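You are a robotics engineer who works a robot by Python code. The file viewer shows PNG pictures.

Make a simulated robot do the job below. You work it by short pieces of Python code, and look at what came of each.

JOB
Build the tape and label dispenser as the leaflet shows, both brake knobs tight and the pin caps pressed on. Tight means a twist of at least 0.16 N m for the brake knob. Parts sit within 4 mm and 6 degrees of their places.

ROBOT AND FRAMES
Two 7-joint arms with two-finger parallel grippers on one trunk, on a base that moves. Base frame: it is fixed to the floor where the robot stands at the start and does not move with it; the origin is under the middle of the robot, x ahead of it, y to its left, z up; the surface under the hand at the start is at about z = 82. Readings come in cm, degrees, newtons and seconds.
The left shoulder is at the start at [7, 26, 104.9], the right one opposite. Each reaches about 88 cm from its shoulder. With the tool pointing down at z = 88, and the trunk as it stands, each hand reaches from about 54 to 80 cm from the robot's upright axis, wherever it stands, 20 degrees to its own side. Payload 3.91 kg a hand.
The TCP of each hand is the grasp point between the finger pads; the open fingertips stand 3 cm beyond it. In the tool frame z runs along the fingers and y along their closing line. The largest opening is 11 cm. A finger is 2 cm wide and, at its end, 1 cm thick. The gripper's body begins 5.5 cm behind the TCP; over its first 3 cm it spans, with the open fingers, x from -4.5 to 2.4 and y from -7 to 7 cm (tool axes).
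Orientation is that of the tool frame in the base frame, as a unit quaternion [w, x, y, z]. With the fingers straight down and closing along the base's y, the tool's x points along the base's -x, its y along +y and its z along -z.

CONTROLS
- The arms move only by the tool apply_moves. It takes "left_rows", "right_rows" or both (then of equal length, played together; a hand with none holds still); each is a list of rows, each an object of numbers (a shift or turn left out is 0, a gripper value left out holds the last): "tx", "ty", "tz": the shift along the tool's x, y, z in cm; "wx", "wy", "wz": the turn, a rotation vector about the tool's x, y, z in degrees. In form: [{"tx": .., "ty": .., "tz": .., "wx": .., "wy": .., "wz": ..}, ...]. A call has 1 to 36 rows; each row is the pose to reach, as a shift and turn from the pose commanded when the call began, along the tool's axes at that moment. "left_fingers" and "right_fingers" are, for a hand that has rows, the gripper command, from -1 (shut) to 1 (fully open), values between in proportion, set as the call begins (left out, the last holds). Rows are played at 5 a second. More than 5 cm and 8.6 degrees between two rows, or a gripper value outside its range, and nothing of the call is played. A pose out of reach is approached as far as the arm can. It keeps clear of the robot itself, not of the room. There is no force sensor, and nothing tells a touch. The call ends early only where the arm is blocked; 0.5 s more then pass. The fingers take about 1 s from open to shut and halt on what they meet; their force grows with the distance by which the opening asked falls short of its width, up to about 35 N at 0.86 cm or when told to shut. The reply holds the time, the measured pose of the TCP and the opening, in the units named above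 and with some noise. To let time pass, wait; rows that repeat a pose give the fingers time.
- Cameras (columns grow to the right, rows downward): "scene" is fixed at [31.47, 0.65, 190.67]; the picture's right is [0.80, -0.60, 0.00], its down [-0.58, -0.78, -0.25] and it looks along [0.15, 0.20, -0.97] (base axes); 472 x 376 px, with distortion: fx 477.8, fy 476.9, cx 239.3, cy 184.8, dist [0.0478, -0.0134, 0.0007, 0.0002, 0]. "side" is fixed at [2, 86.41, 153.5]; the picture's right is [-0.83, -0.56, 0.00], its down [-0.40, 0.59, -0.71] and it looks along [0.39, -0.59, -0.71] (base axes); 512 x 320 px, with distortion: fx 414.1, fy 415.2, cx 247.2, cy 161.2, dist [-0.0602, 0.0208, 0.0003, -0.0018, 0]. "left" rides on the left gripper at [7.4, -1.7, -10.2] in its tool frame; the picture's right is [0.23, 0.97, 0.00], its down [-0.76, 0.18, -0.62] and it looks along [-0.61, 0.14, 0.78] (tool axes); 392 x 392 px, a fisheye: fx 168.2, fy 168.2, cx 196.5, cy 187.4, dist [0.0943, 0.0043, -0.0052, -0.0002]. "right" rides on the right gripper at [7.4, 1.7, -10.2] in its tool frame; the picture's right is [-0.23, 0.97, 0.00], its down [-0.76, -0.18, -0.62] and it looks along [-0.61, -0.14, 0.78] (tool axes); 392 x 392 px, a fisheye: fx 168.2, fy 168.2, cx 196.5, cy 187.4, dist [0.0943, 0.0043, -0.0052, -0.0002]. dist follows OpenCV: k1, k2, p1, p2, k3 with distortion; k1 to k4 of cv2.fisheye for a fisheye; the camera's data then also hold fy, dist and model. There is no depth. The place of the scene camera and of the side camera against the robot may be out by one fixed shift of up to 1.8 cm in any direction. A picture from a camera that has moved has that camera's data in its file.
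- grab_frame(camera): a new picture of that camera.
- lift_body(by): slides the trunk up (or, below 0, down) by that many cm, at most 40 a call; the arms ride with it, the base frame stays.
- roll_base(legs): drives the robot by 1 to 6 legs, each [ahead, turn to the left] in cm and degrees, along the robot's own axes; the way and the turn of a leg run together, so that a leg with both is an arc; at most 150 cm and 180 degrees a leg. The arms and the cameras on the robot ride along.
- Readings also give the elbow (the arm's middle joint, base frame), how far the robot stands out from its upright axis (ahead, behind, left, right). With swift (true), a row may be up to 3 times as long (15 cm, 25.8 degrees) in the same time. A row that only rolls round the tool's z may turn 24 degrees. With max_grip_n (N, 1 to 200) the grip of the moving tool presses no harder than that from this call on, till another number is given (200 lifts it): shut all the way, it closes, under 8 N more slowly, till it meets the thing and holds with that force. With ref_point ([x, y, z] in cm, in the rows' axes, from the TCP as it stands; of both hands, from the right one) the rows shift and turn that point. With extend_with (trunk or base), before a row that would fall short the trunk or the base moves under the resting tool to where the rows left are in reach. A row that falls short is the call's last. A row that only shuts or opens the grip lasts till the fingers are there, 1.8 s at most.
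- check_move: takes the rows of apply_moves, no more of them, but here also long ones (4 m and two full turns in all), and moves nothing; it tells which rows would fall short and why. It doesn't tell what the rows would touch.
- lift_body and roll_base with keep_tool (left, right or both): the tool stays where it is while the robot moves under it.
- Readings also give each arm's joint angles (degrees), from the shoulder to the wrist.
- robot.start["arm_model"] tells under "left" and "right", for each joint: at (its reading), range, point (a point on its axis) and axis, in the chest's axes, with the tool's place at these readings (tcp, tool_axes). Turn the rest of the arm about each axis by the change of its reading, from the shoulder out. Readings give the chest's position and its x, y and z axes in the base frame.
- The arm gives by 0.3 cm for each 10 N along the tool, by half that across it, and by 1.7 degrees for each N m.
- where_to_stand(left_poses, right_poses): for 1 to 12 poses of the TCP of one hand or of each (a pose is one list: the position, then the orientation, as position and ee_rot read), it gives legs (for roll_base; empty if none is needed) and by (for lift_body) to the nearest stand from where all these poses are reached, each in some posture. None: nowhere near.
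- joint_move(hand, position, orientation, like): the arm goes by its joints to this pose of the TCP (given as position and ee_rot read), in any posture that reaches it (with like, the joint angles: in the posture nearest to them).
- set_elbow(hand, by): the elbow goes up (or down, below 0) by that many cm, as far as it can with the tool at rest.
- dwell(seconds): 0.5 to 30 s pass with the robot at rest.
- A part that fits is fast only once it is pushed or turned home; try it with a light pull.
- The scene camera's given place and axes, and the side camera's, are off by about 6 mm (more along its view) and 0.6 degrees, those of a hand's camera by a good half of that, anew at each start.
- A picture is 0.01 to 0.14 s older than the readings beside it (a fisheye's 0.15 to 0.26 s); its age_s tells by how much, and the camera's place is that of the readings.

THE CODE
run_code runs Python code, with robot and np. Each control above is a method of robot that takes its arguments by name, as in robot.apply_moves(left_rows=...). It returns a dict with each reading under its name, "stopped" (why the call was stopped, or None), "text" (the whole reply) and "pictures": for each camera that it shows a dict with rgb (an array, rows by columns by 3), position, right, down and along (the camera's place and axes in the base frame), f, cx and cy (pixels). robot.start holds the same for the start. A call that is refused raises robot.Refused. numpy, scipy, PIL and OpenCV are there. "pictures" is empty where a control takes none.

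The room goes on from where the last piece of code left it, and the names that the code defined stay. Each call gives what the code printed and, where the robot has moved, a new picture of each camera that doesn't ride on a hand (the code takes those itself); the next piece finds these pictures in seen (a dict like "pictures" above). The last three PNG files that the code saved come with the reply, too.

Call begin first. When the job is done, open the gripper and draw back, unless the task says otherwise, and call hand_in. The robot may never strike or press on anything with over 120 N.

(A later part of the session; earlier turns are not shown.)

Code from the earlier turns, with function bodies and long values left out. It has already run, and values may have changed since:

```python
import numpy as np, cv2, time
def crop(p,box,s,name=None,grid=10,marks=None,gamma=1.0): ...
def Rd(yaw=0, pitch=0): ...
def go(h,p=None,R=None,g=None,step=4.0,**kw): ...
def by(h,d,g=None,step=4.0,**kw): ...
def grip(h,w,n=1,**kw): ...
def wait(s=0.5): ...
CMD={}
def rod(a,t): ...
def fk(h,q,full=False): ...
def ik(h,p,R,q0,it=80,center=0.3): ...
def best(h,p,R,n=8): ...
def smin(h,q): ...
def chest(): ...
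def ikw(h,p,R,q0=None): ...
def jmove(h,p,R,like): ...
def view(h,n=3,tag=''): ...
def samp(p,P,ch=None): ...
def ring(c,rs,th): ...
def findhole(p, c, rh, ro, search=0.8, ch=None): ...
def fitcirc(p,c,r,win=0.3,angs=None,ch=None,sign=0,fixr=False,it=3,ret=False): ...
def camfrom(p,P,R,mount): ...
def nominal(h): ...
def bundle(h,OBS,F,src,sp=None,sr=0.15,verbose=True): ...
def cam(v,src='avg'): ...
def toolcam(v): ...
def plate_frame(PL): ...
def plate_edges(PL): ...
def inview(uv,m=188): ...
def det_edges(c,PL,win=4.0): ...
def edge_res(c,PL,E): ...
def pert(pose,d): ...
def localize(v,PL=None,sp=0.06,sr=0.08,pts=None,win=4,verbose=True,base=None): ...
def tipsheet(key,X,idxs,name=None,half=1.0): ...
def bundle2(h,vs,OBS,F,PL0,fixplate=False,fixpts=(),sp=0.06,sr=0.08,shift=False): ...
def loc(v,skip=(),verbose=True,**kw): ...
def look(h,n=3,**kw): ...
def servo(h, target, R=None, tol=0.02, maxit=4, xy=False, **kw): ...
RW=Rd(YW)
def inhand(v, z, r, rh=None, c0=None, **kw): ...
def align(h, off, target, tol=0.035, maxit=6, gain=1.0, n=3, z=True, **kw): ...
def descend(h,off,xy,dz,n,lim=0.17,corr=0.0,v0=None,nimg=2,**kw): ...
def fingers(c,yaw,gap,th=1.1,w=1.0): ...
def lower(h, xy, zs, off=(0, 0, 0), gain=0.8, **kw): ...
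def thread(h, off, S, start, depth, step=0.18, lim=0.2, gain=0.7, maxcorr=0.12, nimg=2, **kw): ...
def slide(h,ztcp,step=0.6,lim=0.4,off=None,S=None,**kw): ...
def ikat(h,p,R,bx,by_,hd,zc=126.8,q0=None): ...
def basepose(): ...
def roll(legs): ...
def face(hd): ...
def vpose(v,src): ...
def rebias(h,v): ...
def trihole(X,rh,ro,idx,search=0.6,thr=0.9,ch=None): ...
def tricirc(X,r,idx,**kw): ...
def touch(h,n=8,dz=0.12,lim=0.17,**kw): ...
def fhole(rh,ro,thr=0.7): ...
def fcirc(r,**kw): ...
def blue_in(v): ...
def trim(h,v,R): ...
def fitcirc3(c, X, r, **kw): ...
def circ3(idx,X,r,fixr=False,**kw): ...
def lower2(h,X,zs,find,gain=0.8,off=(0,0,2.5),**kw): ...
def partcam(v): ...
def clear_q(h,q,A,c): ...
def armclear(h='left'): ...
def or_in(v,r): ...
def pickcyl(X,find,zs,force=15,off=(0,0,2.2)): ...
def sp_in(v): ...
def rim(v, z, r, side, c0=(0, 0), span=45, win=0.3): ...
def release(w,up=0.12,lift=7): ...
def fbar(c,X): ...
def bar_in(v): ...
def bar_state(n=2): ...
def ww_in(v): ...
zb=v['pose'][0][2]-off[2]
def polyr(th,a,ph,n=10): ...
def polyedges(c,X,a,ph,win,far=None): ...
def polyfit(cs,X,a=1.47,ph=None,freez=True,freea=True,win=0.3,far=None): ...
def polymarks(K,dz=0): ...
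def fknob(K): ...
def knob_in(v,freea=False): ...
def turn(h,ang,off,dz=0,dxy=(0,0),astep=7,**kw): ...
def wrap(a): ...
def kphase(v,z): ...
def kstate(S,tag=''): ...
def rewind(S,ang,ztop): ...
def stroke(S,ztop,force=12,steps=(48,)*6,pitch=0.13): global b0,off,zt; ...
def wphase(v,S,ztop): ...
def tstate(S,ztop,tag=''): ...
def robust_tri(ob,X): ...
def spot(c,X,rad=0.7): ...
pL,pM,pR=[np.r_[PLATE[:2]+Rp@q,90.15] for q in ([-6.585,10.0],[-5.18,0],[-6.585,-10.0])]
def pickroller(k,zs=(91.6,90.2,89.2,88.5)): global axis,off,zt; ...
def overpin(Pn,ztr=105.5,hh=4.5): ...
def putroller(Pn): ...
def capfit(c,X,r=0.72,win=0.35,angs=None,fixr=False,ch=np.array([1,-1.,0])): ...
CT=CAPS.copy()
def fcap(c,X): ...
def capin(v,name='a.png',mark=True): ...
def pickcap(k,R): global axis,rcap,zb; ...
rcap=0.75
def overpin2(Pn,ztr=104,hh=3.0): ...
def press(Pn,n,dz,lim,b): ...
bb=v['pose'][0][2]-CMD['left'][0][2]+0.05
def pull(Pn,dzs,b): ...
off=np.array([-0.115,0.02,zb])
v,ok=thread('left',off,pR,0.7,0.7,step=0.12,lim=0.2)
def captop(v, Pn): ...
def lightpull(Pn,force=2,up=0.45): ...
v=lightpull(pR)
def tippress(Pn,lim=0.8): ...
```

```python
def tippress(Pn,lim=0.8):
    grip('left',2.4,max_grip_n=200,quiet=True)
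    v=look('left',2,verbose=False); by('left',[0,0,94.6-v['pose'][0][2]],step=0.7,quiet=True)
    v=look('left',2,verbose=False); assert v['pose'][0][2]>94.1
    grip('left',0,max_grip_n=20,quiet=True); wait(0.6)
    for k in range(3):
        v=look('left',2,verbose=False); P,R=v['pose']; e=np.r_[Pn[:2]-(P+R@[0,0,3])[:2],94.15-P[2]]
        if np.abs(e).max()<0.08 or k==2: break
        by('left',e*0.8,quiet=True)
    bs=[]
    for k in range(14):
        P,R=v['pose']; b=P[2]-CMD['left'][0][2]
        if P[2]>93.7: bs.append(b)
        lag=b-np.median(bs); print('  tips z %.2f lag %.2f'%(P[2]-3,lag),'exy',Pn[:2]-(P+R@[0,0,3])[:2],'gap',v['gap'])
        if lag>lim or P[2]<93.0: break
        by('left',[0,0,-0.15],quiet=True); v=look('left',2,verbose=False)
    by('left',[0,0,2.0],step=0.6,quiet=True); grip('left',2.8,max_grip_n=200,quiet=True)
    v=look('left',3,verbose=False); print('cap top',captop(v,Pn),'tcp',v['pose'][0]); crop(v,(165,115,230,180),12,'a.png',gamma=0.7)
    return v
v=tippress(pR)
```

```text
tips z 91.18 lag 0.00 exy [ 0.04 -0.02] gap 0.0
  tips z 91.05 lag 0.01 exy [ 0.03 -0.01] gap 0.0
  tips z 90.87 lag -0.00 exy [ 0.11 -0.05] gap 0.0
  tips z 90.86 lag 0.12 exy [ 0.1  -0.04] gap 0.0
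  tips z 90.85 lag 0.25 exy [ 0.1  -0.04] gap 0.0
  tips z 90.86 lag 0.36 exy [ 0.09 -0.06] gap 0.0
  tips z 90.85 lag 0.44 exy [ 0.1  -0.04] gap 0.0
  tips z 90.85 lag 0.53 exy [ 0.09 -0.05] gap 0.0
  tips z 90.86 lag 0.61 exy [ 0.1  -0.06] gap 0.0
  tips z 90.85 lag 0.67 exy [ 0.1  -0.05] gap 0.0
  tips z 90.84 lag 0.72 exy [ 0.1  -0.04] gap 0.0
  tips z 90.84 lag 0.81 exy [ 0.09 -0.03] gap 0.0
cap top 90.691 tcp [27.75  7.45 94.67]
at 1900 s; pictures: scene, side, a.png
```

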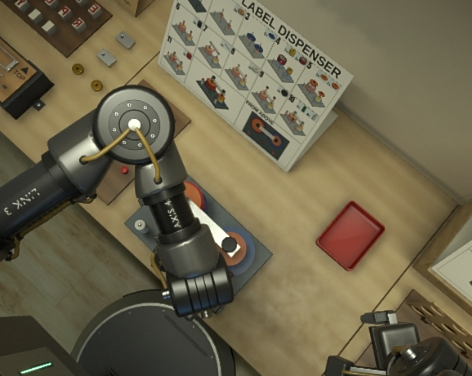

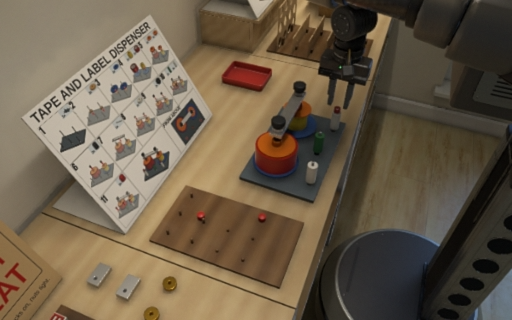

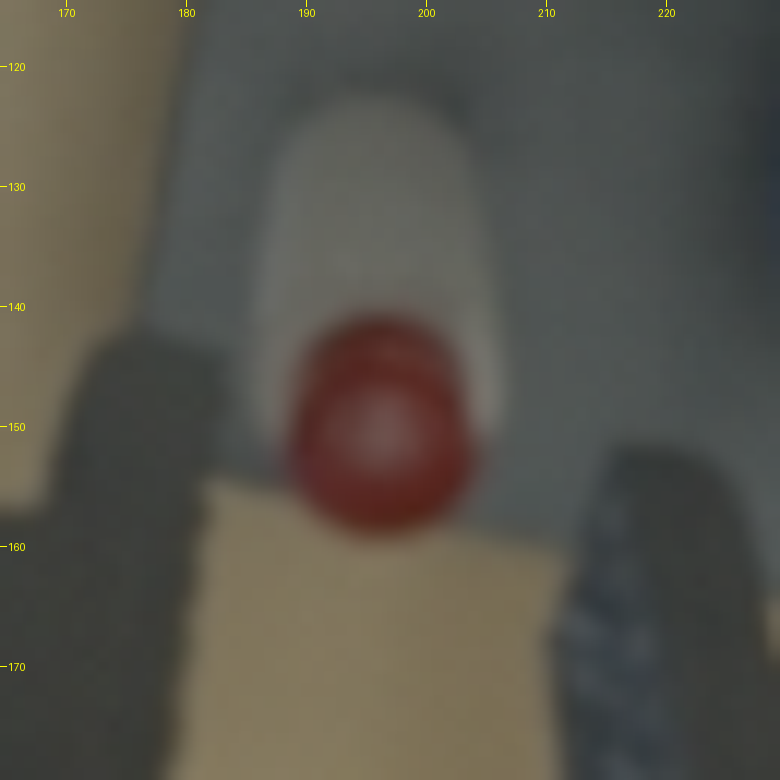

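```python
by('left',[0,0,9],step=2,quiet=True)
face(22)
def pickcap(k,R,control=False):
    global zb,axis,rcap
    X=np.r_[CT[k][:2],83.94]
    go('left',[X[0],X[1],103],R,step=2.5)
    go('left',[X[0],X[1],91],R,step=1.5); grip('left',2.8,max_grip_n=200,quiet=True)
    v,X=lower2('left',X,[88.4,87.3,86.6,86.17],fcap,off=(0,0,2.6))
    crop(v,(160,115,235,180),11,'c.png',gamma=0.7)
    rcap=0.76
    if control:
        grip('left',0,max_grip_n=2,quiet=True); wait(1); v=look('left'); zb=v['pose'][0][2]-82.79; print('2 N grip'); capin(v,None)
        by('left',[0,0,0.5],quiet=True); v=look('left'); print('lifted by',v['pose'][0][2]-82.79-zb); capin(v,None)
        grip('left',0,max_grip_n=22); v=look('left'); P,R=v['pose']; axis=R.T@np.array([0,0,-1.])
    else:
        grip('left',0,max_grip_n=22); v=look('left'); P,R=v['pose']; zb=P[2]-82.79; axis=R.T@np.array([0,0,-1.])
    print('zb',zb,'axis',axis); capin(v,None)
    by('left',[0,0,2],step=0.5,quiet=True); by('left',[0,0,5],step=1.5,quiet=True); v=look('left'); capin(v)
    return v
v=pickcap(2,Rd(-27),control=True)
```

```text
base [-5.81  0.01] 21.88 [-5.9, 0.09, 21.8] took 1.5
left t=1904 pos [ 26.16  12.86 103.38] err [-0.2   0.36 -0.66] ypr [-70.37  -0.41  -0.01] gap 2.82 J [106, -4, -102, 123, -70, 6, 124] stop None
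left t=1909 pos [ 38.82  48.43 102.49] err [ 0.23  0.32 -0.51] ypr [-27.66  -0.44   0.36] gap 2.82 J [107, 28, -122, 84, -68, 17, 96] stop None
left t=1911 pos [38.69 48.61 90.46] err [ 0.1   0.5  -0.54] ypr [-27.66  -0.58   0.45] gap 2.82 J [93, 26, -123, 78, -60, 9, 93] stop None
  z 90.53 obj [38.6  48.17 83.94] True exy [-0.04 -0.4 ] ypr [-27.67  -0.48   0.34] gap 2.82 n 0 27
  z 88.53 obj [38.58 48.24 83.94] True exy [-0.05 -0.03] ypr [-27.65  -0.46   0.38] gap 2.82 n 0 28
  z 87.25 obj [38.58 48.17 83.94] True exy [-0.05  0.03] ypr [-27.63  -0.49   0.35] gap 2.82 n 0 28
  z 86.66 obj [38.6  48.19 83.94] True exy [ 0.03 -0.04] ypr [-27.63  -0.44   0.39] gap 2.82 n 0 28
  z 86.16 obj [38.57 48.15 83.94] True exy [0.02 0.03] ypr [-27.64  -0.45   0.38] gap 2.82 n 0 29
pts 0 loc n [29, 0, 0, 0] med|r| 0.05 d [ 0.06  0.01  0.02 -0.02 -0.01  0.06] tcp [38.55 48.07 86.12] true-cmd [ 0.04  0.31 -0.37]
2 N grip
top fit [ 0.04 -0.04  2.18] r 0.808 e 0.036 bottom rim x -0.06 far top rim x -0.047 gap 1.59
pts 0 loc n [28, 0, 0, 0] med|r| 0.05 d [ 0.09  0.02  0.03 -0.02 -0.01  0.08] tcp [38.58 47.98 86.7 ] true-cmd [ 0.07  0.22 -0.3 ]
lifted by 0.5776955474625538
top fit [ 0.1  -0.14  2.18] r 0.910 e 0.033 bottom rim x 0.125 far top rim x -0.042 gap 1.59
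left t=1923 pos [38.61 47.93 86.79] err [ 0.1   0.17 -0.21] ypr [-27.66  -0.44   0.36] gap 1.53 J [90, 24, -125, 74, -56, 8, 93] stop None
pts 0 loc n [28, 0, 0, 0] med|r| 0.06 d [ 0.08  0.02  0.03 -0.02 -0.01  0.07] tcp [38.6  48.   86.68] true-cmd [ 0.08  0.23 -0.32]
zb 3.3326441165538228 axis [-0.01 -0.01  1.  ]
top fit [ 0.03 -0.04  2.18] r 0.811 e 0.030 bottom rim x -0.054 far top rim x -0.045 gap 1.5
pts 0 loc n [34, 0, 0, 1] med|r| 0.10 d [ 0.1   0.01  0.04 -0.05 -0.04  0.13] tcp [38.65 48.03 93.66] true-cmd [ 0.14  0.27 -0.34]
top fit [0.06 0.05 2.18] r 0.745 e 0.039 bottom rim x -0.053 far top rim x -0.076 gap 1.5
at 1927 s; pictures: scene, side, c.png, a.png
```

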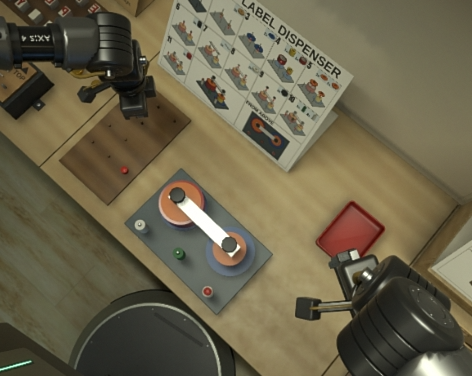

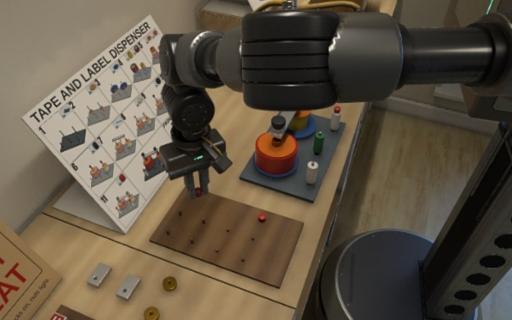

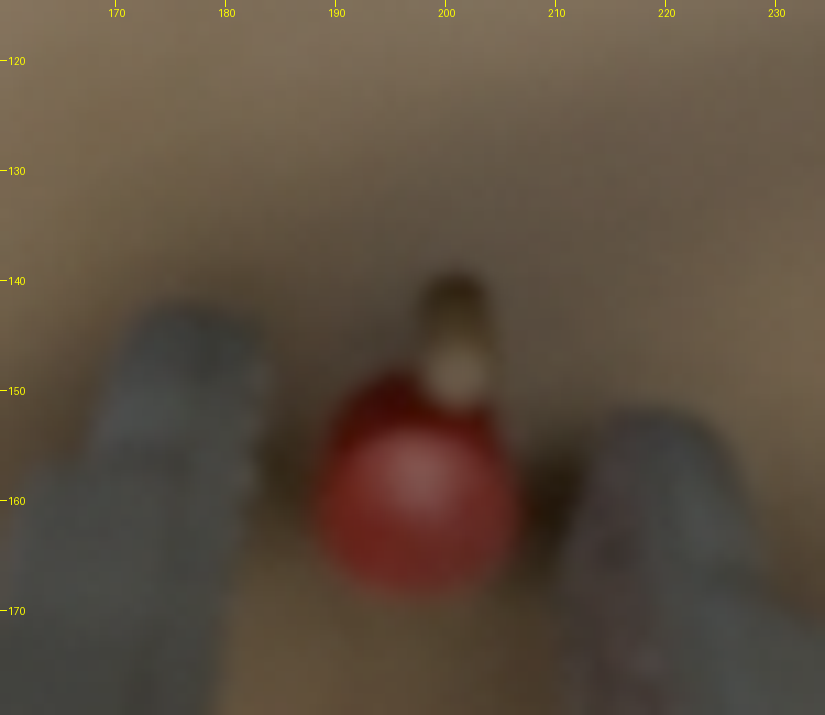

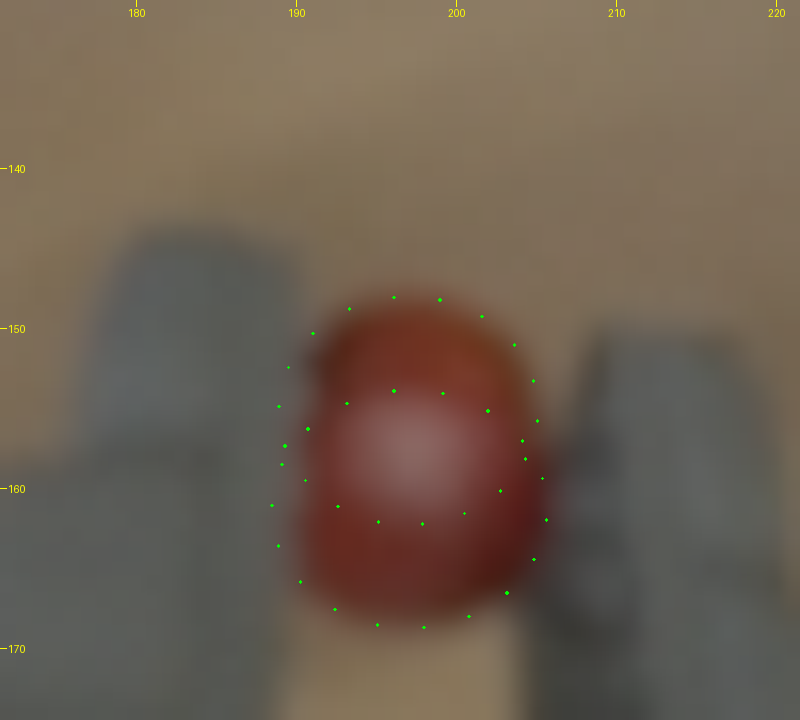

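```python
off=np.array([-0.06,0.02,zb])
by('left',[0,0,10],step=2.5,quiet=True)
v=overpin2(pM)
```

```text
left t=1932 pos [ 27.34  17.83 103.38] err [ 0.05  0.4  -0.62] ypr [-79.86  -0.32   0.03] gap 1.5 J [108, 3, -106, 124, -68, 6, 108] stop None
left t=1933 pos [27.3  17.88 96.31] err [ 0.01  0.45 -0.67] ypr [-79.86  -0.32   0.03] gap 1.5 J [99, 1, -113, 120, -66, -3, 105] stop None
pts 0 loc n [1, 70, 42, 9] med|r| 0.05 d [ 0.06  0.01  0.07 -0.02 -0.02  0.04] tcp [27.28 17.83 96.45] true-cmd [-0.01  0.4  -0.53]
pin seen [ 0.03 -0.05  0.  ] 24.521967896468055
roller [-0.03 -0.03  0.  ] 1.0807289200562664 0.02384221631797767
axis world [-0.01 -0.   -1.  ] J [  99.4    1.2 -113.2  120.2  -65.8   -2.9  104.7]
top fit [-0.12  0.08  2.18] r 0.702 e 0.028 bottom rim x -0.026 far top rim x -0.067 gap 1.5
at 1934 s; pictures: scene, side, a.png
```

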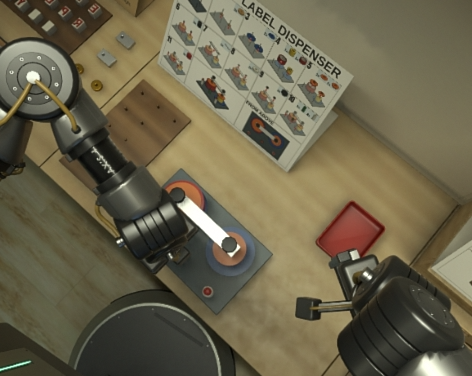

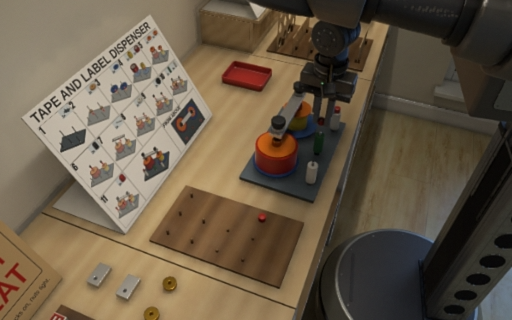

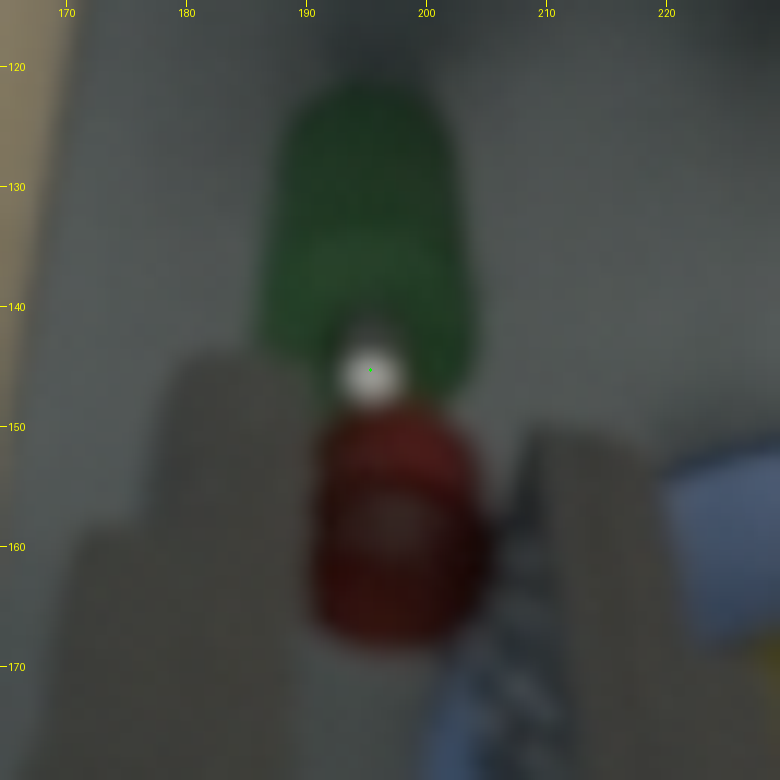

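```python
Pn=pM+[0.01,-0.02,0]
v,ok=thread('left',off,Pn,0.8,0.7,step=0.12,lim=0.2); print(ok)
if ok:
    bb=v['pose'][0][2]-CMD['left'][0][2]
    v=press(Pn,9,0.1,0.42,bb)
crop(v,(165,115,230,180),12,'a.png',gamma=0.7)
```

```text
h 0.72 lag 0.00 exy [ 0.1  -0.06] ypr [-79.82  -0.4   -0.01] gap 1.5 n 0 104
  h 0.61 lag 0.00 exy [0.06 0.09] ypr [-79.83  -0.38   0.01] gap 1.5 n 0 99
  h 0.54 lag 0.05 exy [-0.02  0.03] ypr [-79.79  -0.37  -0.01] gap 1.5 n 0 99
  h 0.35 lag -0.02 exy [ 0.05 -0.05] ypr [-79.82  -0.37   0.01] gap 1.5 n 0 98
  h 0.28 lag 0.03 exy [ 0.03 -0.03] ypr [-79.81  -0.35  -0.  ] gap 1.5 n 0 99
  h 0.08 lag -0.05 exy [0.06 0.06] ypr [-79.82  -0.37  -0.02] gap 1.5 n 0 95
  h 0.04 lag -0.09 exy [-0.01 -0.02] ypr [-79.79  -0.41   0.03] gap 1.5 n 0 95
  h -0.07 lag -0.07 exy [-0.03 -0.02] ypr [-79.81  -0.36  -0.03] gap 1.5 n 0 95
  h -0.17 lag -0.06 exy [ 0.02 -0.04] ypr [-79.82  -0.32  -0.02] gap 1.5 n 0 94
  h -0.33 lag -0.09 exy [ 0.01 -0.03] ypr [-79.8   -0.42   0.02] gap 1.5 n 0 93
  h -0.31 lag 0.05 exy [ 0.01 -0.03] ypr [-79.81  -0.4    0.  ] gap 1.5 n 0 92
  h -0.55 lag -0.08 exy [0.03 0.04] ypr [-79.82  -0.41   0.05] gap 1.5 n 0 91
  h -0.56 lag 0.04 exy [0.02 0.04] ypr [-79.81  -0.38   0.04] gap 1.5 n 0 91
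  h -0.67 lag 0.04 exy [-0.06  0.01] ypr [-79.82  -0.41   0.05] gap 1.5 n 0 94
True
  h -0.72 lag 0.06 exy [-0.05  0.  ] ypr [-79.83  -0.42   0.03] rims 0.107 -0.063 gap 1.5
  h -0.70 lag 0.18 exy [-0.06  0.01] ypr [-79.81  -0.42   0.04] rims 0.127 -0.068 gap 1.5
  h -0.63 lag 0.34 exy [-0.03  0.03] ypr [-79.82  -0.46   0.07] rims 0.141 -0.063 gap 1.5
  h -0.64 lag 0.43 exy [-0.02  0.03] ypr [-79.86  -0.4    0.06] rims 0.112 -0.069 gap 1.5
at 1953 s; pictures: scene, side, a.png
```

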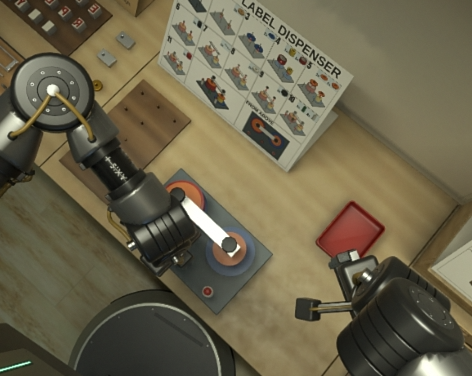

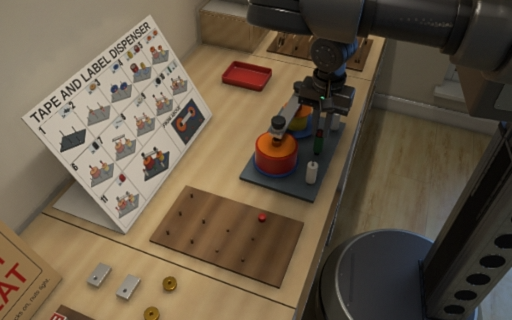

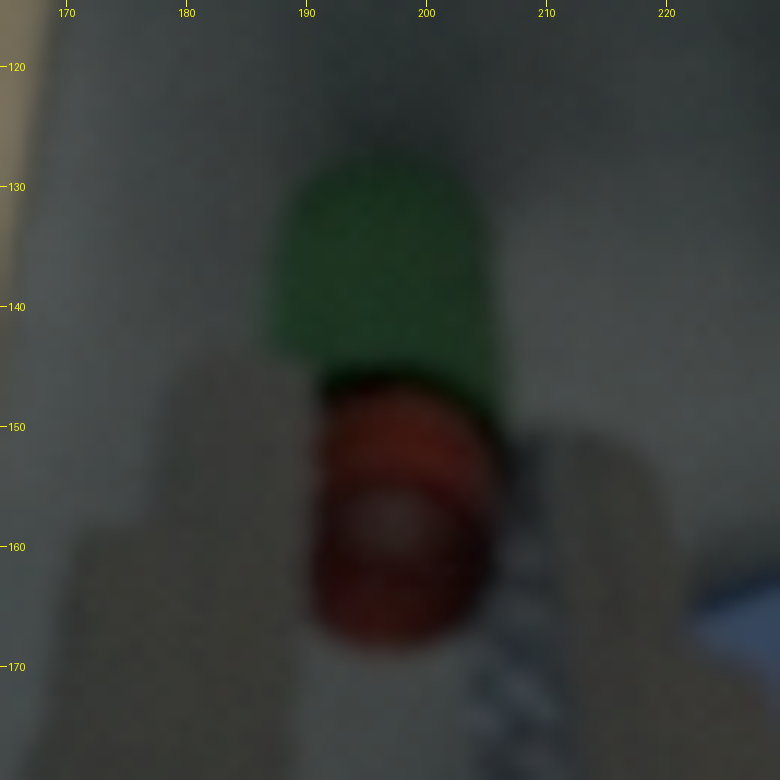

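```python
by('left',[0,0,0.35],quiet=True)
v=tippress(pM)
```

```text
tips z 91.20 lag 0.00 exy [-0.02 -0.03] gap 0.0
  tips z 91.09 lag 0.02 exy [ 0.01 -0.06] gap 0.0
  tips z 90.94 lag 0.00 exy [-0.02 -0.1 ] gap 0.0
  tips z 90.88 lag 0.09 exy [-0.03 -0.1 ] gap 0.0
  tips z 90.90 lag 0.26 exy [-0.04 -0.08] gap 0.0
  tips z 90.88 lag 0.35 exy [-0.05 -0.07] gap 0.0
  tips z 90.86 lag 0.44 exy [-0.04 -0.08] gap 0.0
  tips z 90.87 lag 0.50 exy [-0.05 -0.08] gap 0.0
  tips z 90.88 lag 0.58 exy [-0.05 -0.06] gap 0.0
  tips z 90.88 lag 0.66 exy [-0.04 -0.08] gap 0.0
  tips z 90.90 lag 0.76 exy [-0.05 -0.06] gap 0.0
  tips z 90.92 lag 0.87 exy [-0.05 -0.06] gap 0.0
cap top 90.679 tcp [27.25 17.44 94.64]
at 1974 s; pictures: scene, side, a.png
```

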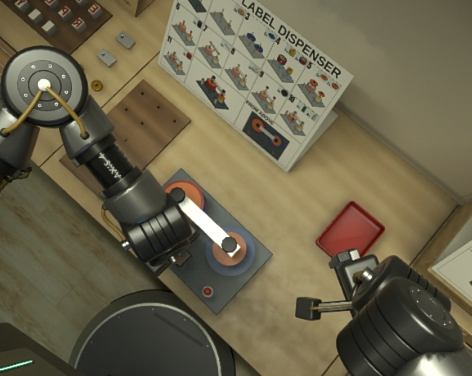

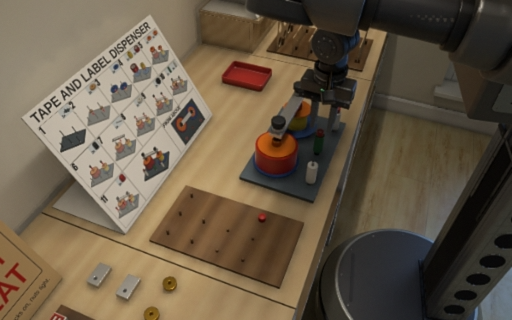

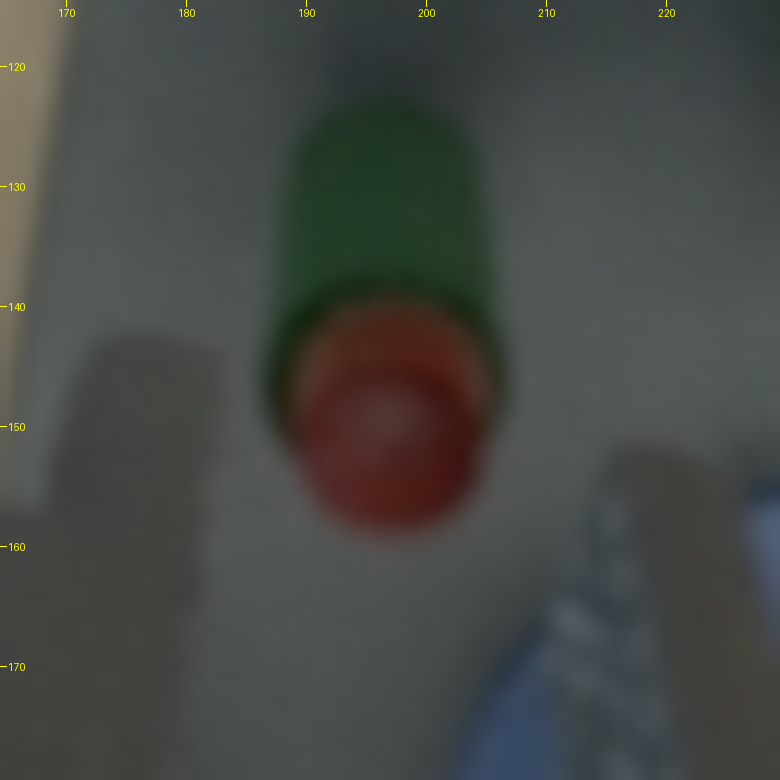

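```python
def pulltest(Pn):
    for z in (93.4,92.65):
        v=look('left',2,verbose=False); P,R=v['pose']; by('left',np.r_[0.8*(Pn[:2]-(P+R@[0,0,2.6])[:2]),z-P[2]],step=0.5,quiet=True)
    v=lightpull(Pn,2,0.6)
    grip('left',2.8,max_grip_n=200,quiet=True); by('left',[0,0,2],step=0.7,quiet=True)
    v=look('left',3,verbose=False); print('after',captop(v,Pn)); return v
v=pulltest(pM)
```

```text
open: tcp [27.37 17.4  92.65] cap top 90.751
grip: tcp [27.3  17.43 92.68] cap top 90.724 gap 1.58
pull: tcp [27.3  17.43 92.93] cap top 90.728 gap 1.57
pull: tcp [27.34 17.51 93.26] cap top 90.838 gap 1.57
after 90.637
at 1986 s; pictures: scene, side, a.png, b.png
```

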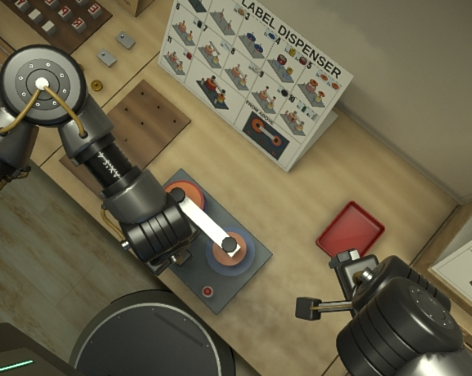

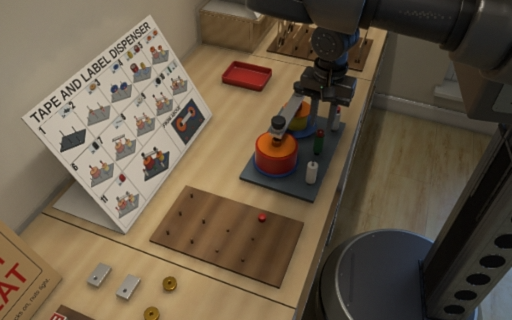

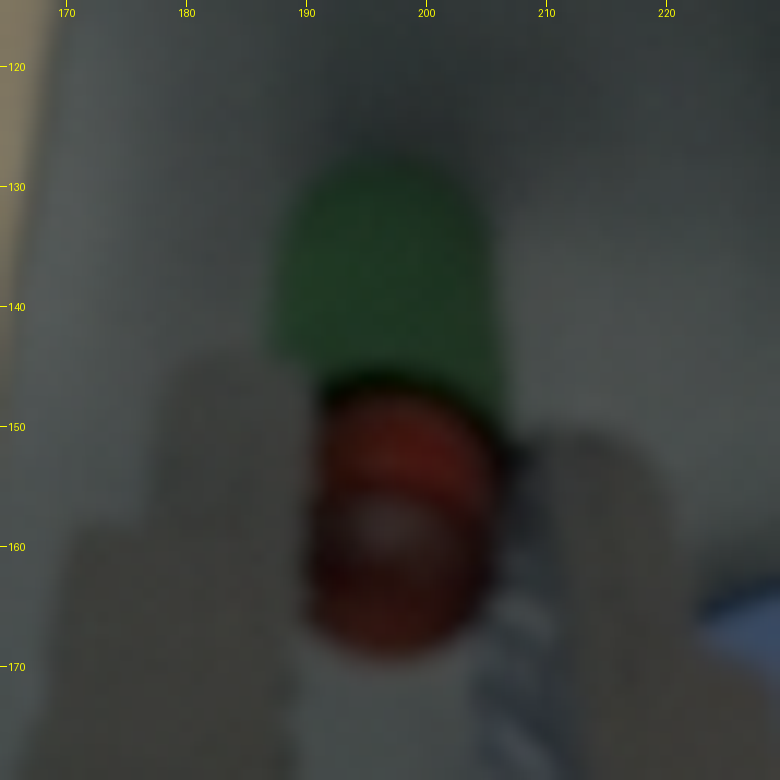

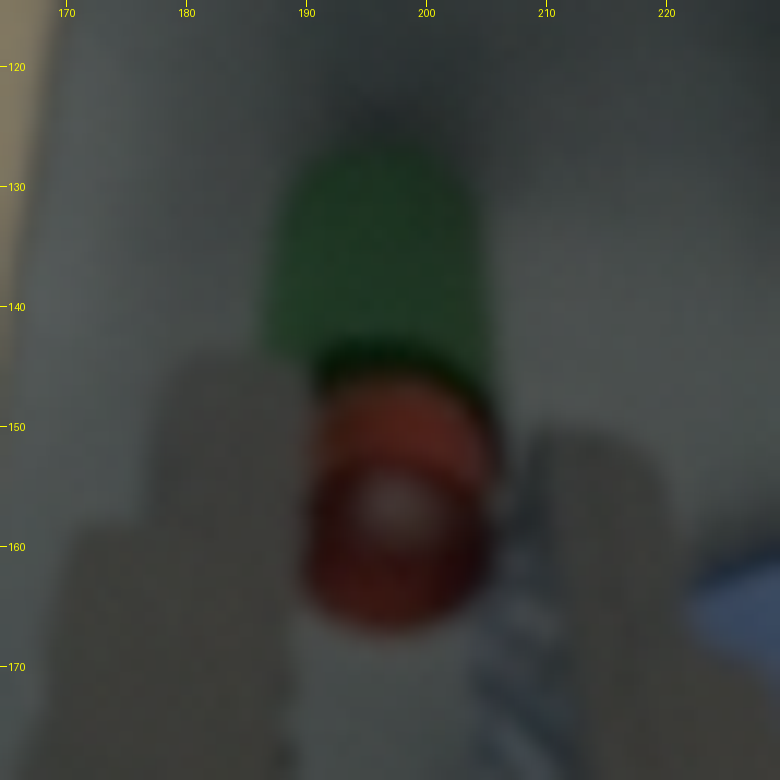

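```python
by('left',[0,0,7.5],step=2,quiet=True)
face(24)
v=pickcap(0,RW)
```

```text
base [-5.58 -0.06] 24.07 [-5.23, -0.24, 24.3] took 1.4
left t=1990 pos [ 26.56  18.59 102.72] err [-0.34  0.35 -0.68] ypr [-78.14  -0.66  -0.09] gap 2.78 J [107, 2, -106, 124, -68, 6, 108] stop None
left t=1992 pos [ 27.49  41.67 102.71] err [-0.23  0.37 -0.29] ypr [-80.18  -0.97   0.08] gap 2.78 J [109, 34, -116, 117, -70, 7, 66] stop None
left t=1994 pos [27.28 41.78 90.67] err [-0.44  0.48 -0.33] ypr [-80.18  -0.97   0.08] gap 2.78 J [95, 31, -122, 109, -61, -6, 61] stop None
  z 90.60 obj [27.68 41.28 83.94] True exy [ 0.34 -0.4 ] ypr [-80.18  -0.83   0.15] gap 2.78 n 0 0
  z 88.30 obj [27.67 41.29 83.94] True exy [-0.01 -0.17] ypr [-80.14  -0.83   0.16] gap 2.78 n 0 0
  z 87.41 obj [27.67 41.33 83.94] True exy [-0.1  -0.08] ypr [-80.14  -0.81   0.15] gap 2.78 n 0 0
  z 86.52 obj [27.71 41.34 83.94] True exy [-0.02 -0.03] ypr [-80.13  -0.84   0.2 ] gap 2.78 n 0 0
  z 86.22 obj [27.67 41.29 83.94] True exy [-0.01 -0.06] ypr [-80.13  -0.84   0.17] gap 2.78 n 0 0
left t=2003 pos [27.75 41.41 86.22] err [-0.14  0.65 -0.42] ypr [-80.18  -0.97   0.08] gap 1.52 J [89, 30, -123, 104, -58, -9, 58] stop None
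pts 0 loc n [0, 0, 0, 0] med|r| -1.00 d [0. 0. 0. 0. 0. 0.] tcp [27.71 41.41 86.21] true-cmd [-0.18  0.65 -0.42]
zb 3.42125917674295 axis [-0.01 -0.    1.  ]
top fit [-0.14 -0.01  2.27] r 0.817 e 0.020 bottom rim x -0.176 far top rim x -0.193 gap 1.51
pts 0 loc n [0, 8, 1, 0] med|r| 0.11 d [ 0.1  -0.01 -0.01 -0.   -0.03  0.04] tcp [27.7  41.16 93.32] true-cmd [-0.19  0.41 -0.31]
top fit [-0.14  0.07  2.27] r 0.733 e 0.022 bottom rim x -0.226 far top rim x -0.185 gap 1.51
at 2007 s; pictures: scene, side, c.png, a.png
```

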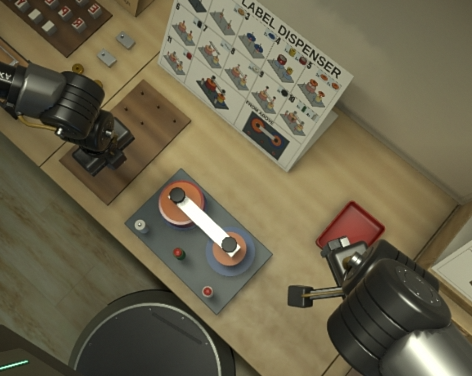

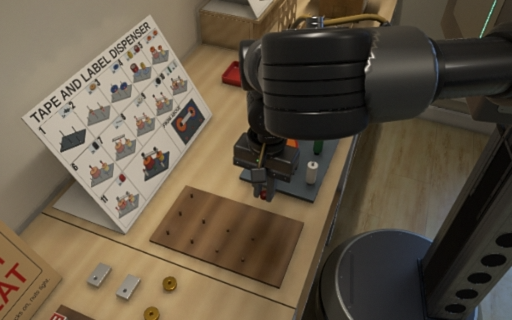

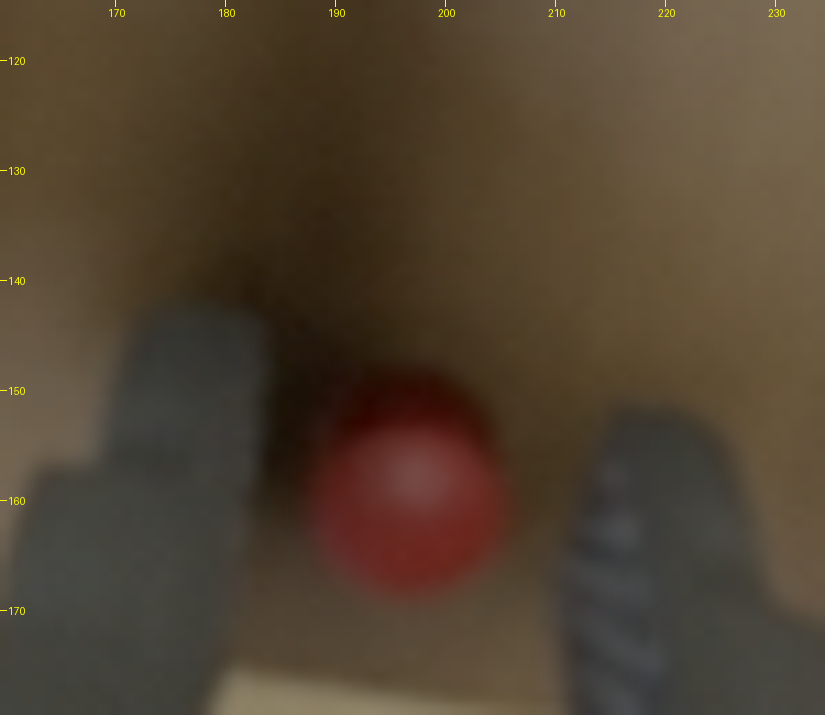

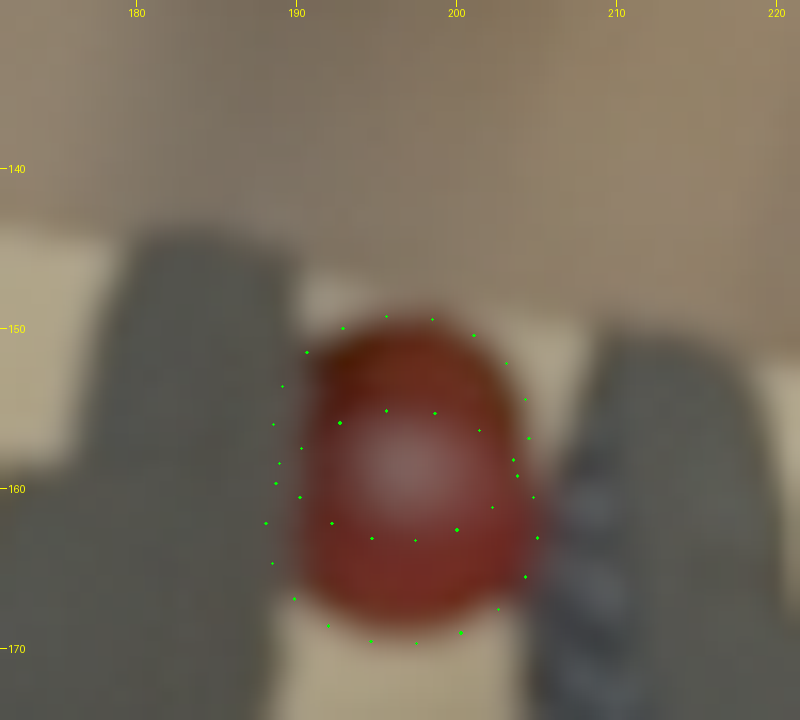

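```python
off=np.array([-0.185,0.02,zb])
by('left',[0,0,8],step=2.5,quiet=True)
v=overpin2(pL,102)
```

```text
left t=2010 pos [ 23.78  27.59 101.52] err [-0.33  0.58 -0.48] ypr [-80.02  -0.48   0.04] gap 1.51 J [107, 16, -111, 132, -68, 2, 98] stop None
left t=2011 pos [23.69 27.46 96.46] err [-0.42  0.45 -0.61] ypr [-80.02  -0.57  -0.03] gap 1.51 J [100, 15, -115, 128, -67, -6, 96] stop None
pts 0 loc n [9, 23, 35, 0] med|r| 0.05 d [ 0.13 -0.04 -0.12 -0.03  0.    0.01] tcp [23.83 27.47 96.37] true-cmd [-0.28  0.46 -0.7 ]
pin seen [ 0.03 -0.03  0.  ] 20.572683662016672
roller [-0.08  0.06  0.  ] 1.1367889140379446 0.02573543465405348
axis world [-0.   -0.01 -1.  ] J [  99.6   15.3 -114.7  128.2  -67.4   -5.7   95.5]
top fit [ 0.02 -0.15  2.27] r 0.967 e 0.047 bottom rim x -0.203 far top rim x -0.175 gap 1.51
at 2012 s; pictures: scene, side, a.png
```

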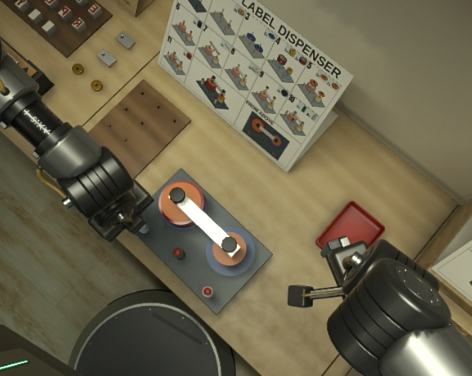

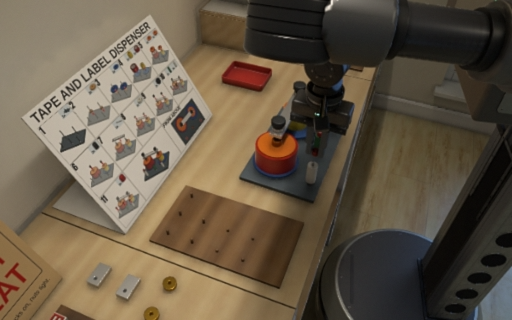

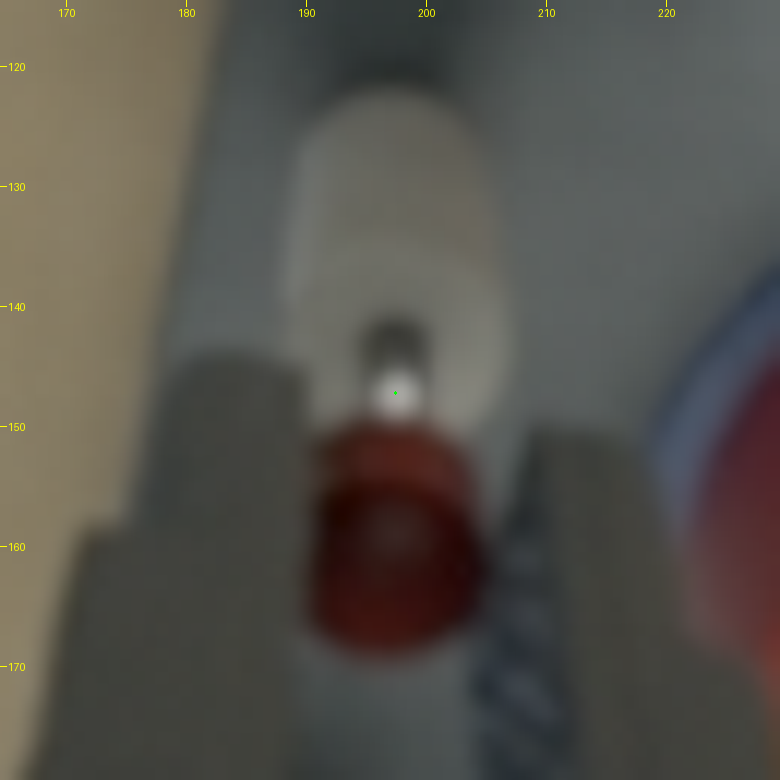

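```python
Pn=pL+[0.01,-0.01,0]
v,ok=thread('left',off,Pn,0.8,0.65,step=0.12,lim=0.2); print(ok)
if ok:
    bb=v['pose'][0][2]-CMD['left'][0][2]
    v=press(Pn,9,0.1,0.42,bb)
crop(v,(165,115,230,180),12,'a.png',gamma=0.7)
```

```text
h 0.73 lag 0.00 exy [ 0.05 -0.13] ypr [-80.1   -0.55  -0.11] gap 1.51 n 0 66
  h 0.63 lag 0.02 exy [0.01 0.02] ypr [-80.08  -0.57  -0.11] gap 1.51 n 0 65
  h 0.49 lag -0.00 exy [ 0.07 -0.03] ypr [-80.03  -0.58  -0.11] gap 1.51 n 0 62
  h 0.50 lag 0.12 exy [ 0.07 -0.03] ypr [-80.05  -0.58  -0.11] gap 1.51 n 0 62
  h 0.39 lag 0.13 exy [-0.08 -0.05] ypr [-80.07  -0.6   -0.14] gap 1.51 n 0 64
  h 0.25 lag 0.10 exy [-0.03  0.05] ypr [-80.09  -0.59  -0.1 ] gap 1.51 n 0 65
  h 0.14 lag 0.06 exy [ 0.03 -0.01] ypr [-80.08  -0.56  -0.15] gap 1.51 n 0 60
  h 0.02 lag 0.06 exy [ 0.02 -0.01] ypr [-80.07  -0.59  -0.14] gap 1.51 n 0 64
  h -0.10 lag 0.07 exy [-0.05  0.01] ypr [-80.07  -0.64  -0.17] gap 1.51 n 0 60
  h -0.19 lag 0.09 exy [-0.06 -0.01] ypr [-80.11  -0.64  -0.21] gap 1.51 n 0 60
  h -0.33 lag 0.08 exy [ 0.02 -0.07] ypr [-80.12  -0.55  -0.17] gap 1.51 n 0 59
  h -0.43 lag 0.10 exy [ 0.01 -0.08] ypr [-80.17  -0.59  -0.19] gap 1.51 n 0 60
  h -0.57 lag 0.07 exy [-0.01  0.03] ypr [-80.12  -0.73  -0.15] gap 1.51 n 0 63
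  h -0.66 lag 0.06 exy [0.   0.03] ypr [-80.13  -0.72  -0.11] gap 1.51 n 0 59
True
  h -0.76 lag -0.00 exy [-0.    0.03] ypr [-80.14  -0.78  -0.16] rims 0.225 -0.179 gap 1.51
  h -0.77 lag 0.09 exy [-0.02  0.04] ypr [-80.11  -0.78  -0.15] rims 0.23 -0.18 gap 1.51
  h -0.78 lag 0.18 exy [-0.02  0.04] ypr [-80.12  -0.78  -0.1 ] rims 0.229 -0.181 gap 1.51
  h -0.78 lag 0.28 exy [-0.02  0.03] ypr [-80.16  -0.73   0.  ] rims 0.222 -0.176 gap 1.51
  h -0.79 lag 0.37 exy [-0.01  0.03] ypr [-80.18  -0.7    0.06] rims 0.222 -0.18 gap 1.51
  h -0.79 lag 0.47 exy [-0.01  0.03] ypr [-80.16  -0.69   0.06] rims 0.222 -0.18 gap 1.51
at 2033 s; pictures: scene, side, a.png
```

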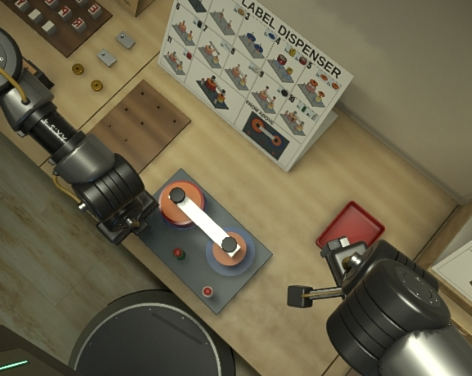

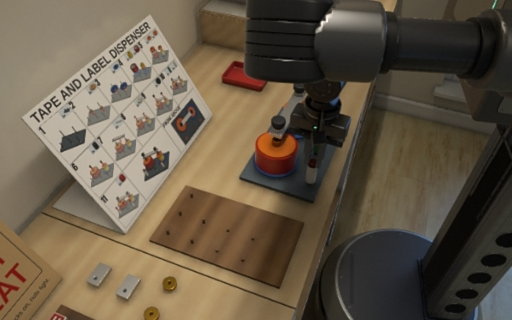

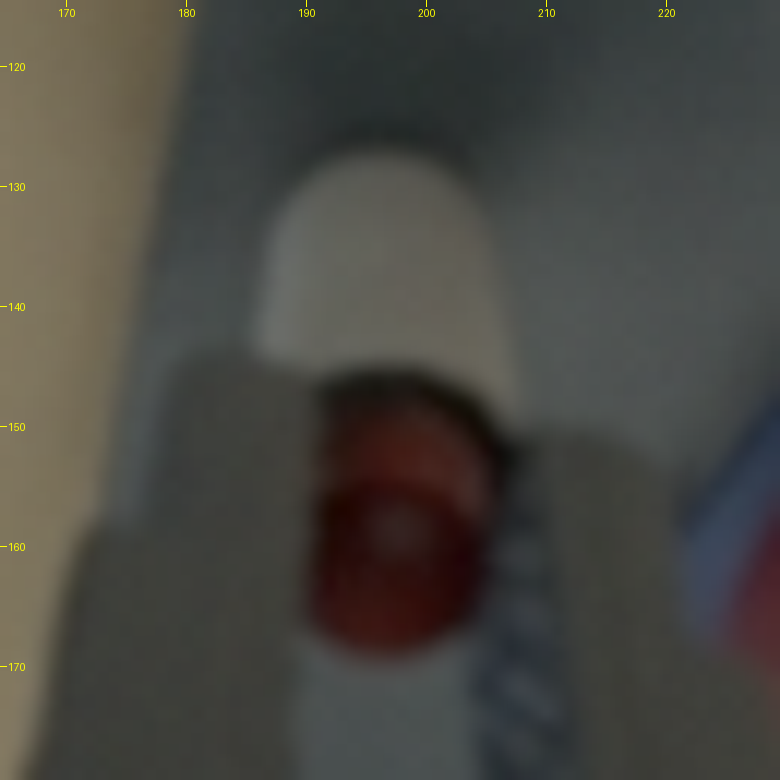

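```python
by('left',[0,0,0.38],quiet=True)
v=tippress(pL)
v=pulltest(pL)
```

```text
tips z 91.22 lag 0.00 exy [-0.   -0.02] gap 0.02
  tips z 91.06 lag -0.00 exy [-0.03 -0.02] gap 0.02
  tips z 90.94 lag 0.03 exy [0.02 0.08] gap 0.02
  tips z 90.85 lag 0.08 exy [-0.07 -0.01] gap 0.02
  tips z 90.84 lag 0.20 exy [-0.06 -0.01] gap 0.02
  tips z 90.82 lag 0.30 exy [-0.07 -0.01] gap 0.01
  tips z 90.82 lag 0.42 exy [-0.07 -0.  ] gap 0.01
  tips z 90.82 lag 0.50 exy [-0.06  0.  ] gap 0.01
  tips z 90.82 lag 0.58 exy [-0.07 -0.  ] gap 0.01
  tips z 90.83 lag 0.67 exy [-0.07 -0.01] gap 0.01
  tips z 90.83 lag 0.76 exy [-0.07 -0.  ] gap 0.01
  tips z 90.82 lag 0.82 exy [-0.07 -0.01] gap 0.01
cap top 90.632 tcp [24.11 27.01 94.56]
open: tcp [24.1  26.89 92.71] cap top 90.641
grip: tcp [24.14 26.89 92.69] cap top 90.65 gap 1.59
pull: tcp [24.14 26.91 92.83] cap top 90.623 gap 1.59
pull: tcp [24.2  26.93 93.36] cap top 90.94 gap 1.59
after 90.535
at 2066 s; pictures: scene, side, a.png, b.png
```

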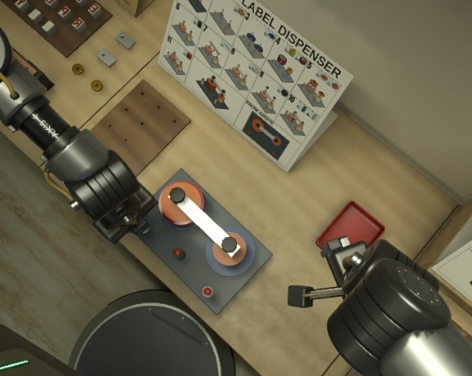

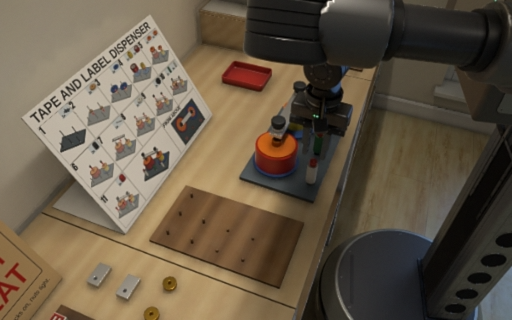

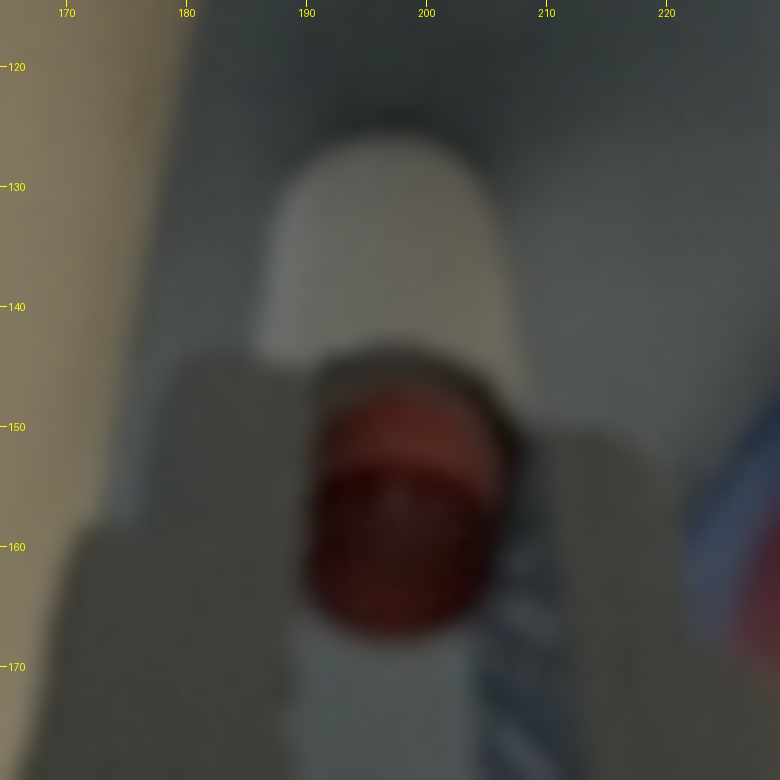

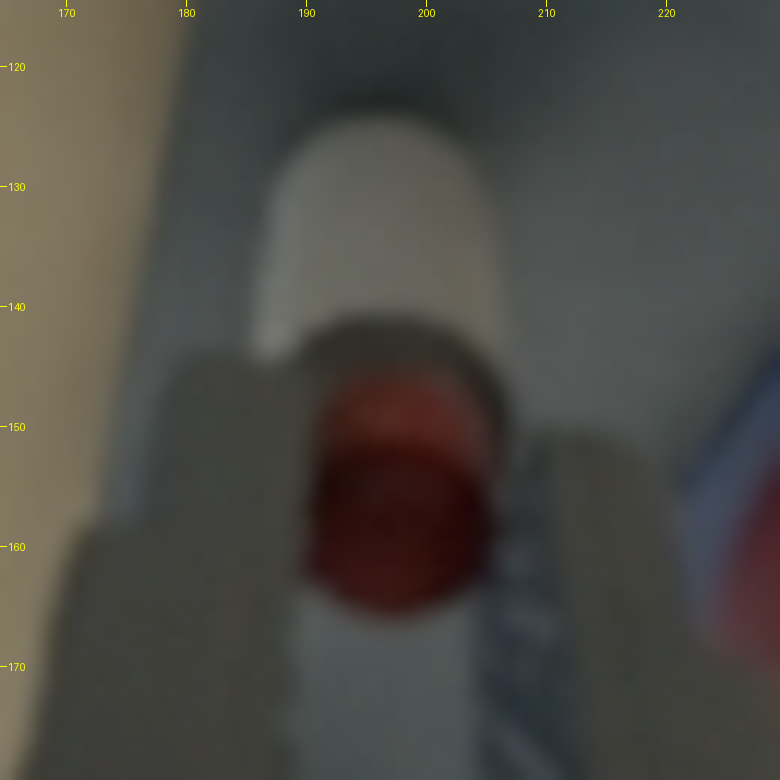

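```python
def finepull(Pn,force=2,n=7,dz=0.1,z0=92.75):
    grip('left',2.6,max_grip_n=200,quiet=True)
    for z in (93.4,z0,z0):
        v=look('left',2,verbose=False); P,R=v['pose']; by('left',np.r_[0.8*(Pn[:2]-(P+R@[0,0.02,2.6])[:2]),z-P[2]],step=0.5,quiet=True)
    v=look('left',3,verbose=False); print('open: tcp',v['pose'][0],'cap top',captop(v,Pn))
    grip('left',0,max_grip_n=force,quiet=True); wait(1); out=[]
    for k in range(n+1):
        if k: by('left',[0,0,dz],quiet=True)
        v=look('left',3,verbose=False); P,R=v['pose']; xf=rim(v,2.2,0.76,-1,c0=(0,0.02),span=40,win=0.45)
        print(k,'tcp z %.2f'%P[2],'lag %.2f'%(P[2]-CMD['left'][0][2]),'exy',Pn[:2]-(P+R@[0,0.02,2.6])[:2],'cap top',captop(v,Pn),'in-hand %.2f'%(xf/0.57),'gap',v['gap'])
    crop(v,(165,115,230,180),12,'a.png',gamma=0.55)
    grip('left',2.6,max_grip_n=200,quiet=True); v=look('left',3,verbose=False); print('released: tcp',v['pose'][0],'cap top',captop(v,Pn))
    crop(v,(165,115,230,180),12,'b.png',gamma=0.55)
    return v
v=finepull(pL,2,5,0.1)
```

```text
open: tcp [24.12 26.98 92.79] cap top 90.522
0 tcp z 92.75 lag -0.64 exy [-0.07  0.  ] cap top 90.58 in-hand 0.04 gap 1.58
1 tcp z 92.82 lag -0.67 exy [0.03 0.02] cap top 90.6 in-hand 0.04 gap 1.58
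2 tcp z 92.91 lag -0.67 exy [0.01 0.01] cap top 90.694 in-hand 0.04 gap 1.58
3 tcp z 93.01 lag -0.68 exy [-0.01  0.05] cap top 90.859 in-hand 0.04 gap 1.58
4 tcp z 93.06 lag -0.73 exy [-0.    0.05] cap top 90.907 in-hand 0.05 gap 1.58
5 tcp z 93.21 lag -0.68 exy [0.02 0.04] cap top 91.028 in-hand 0.05 gap 1.58
released: tcp [24.01 26.95 93.21] cap top 90.495
at 2081 s; pictures: scene, side, a.png, b.png
```

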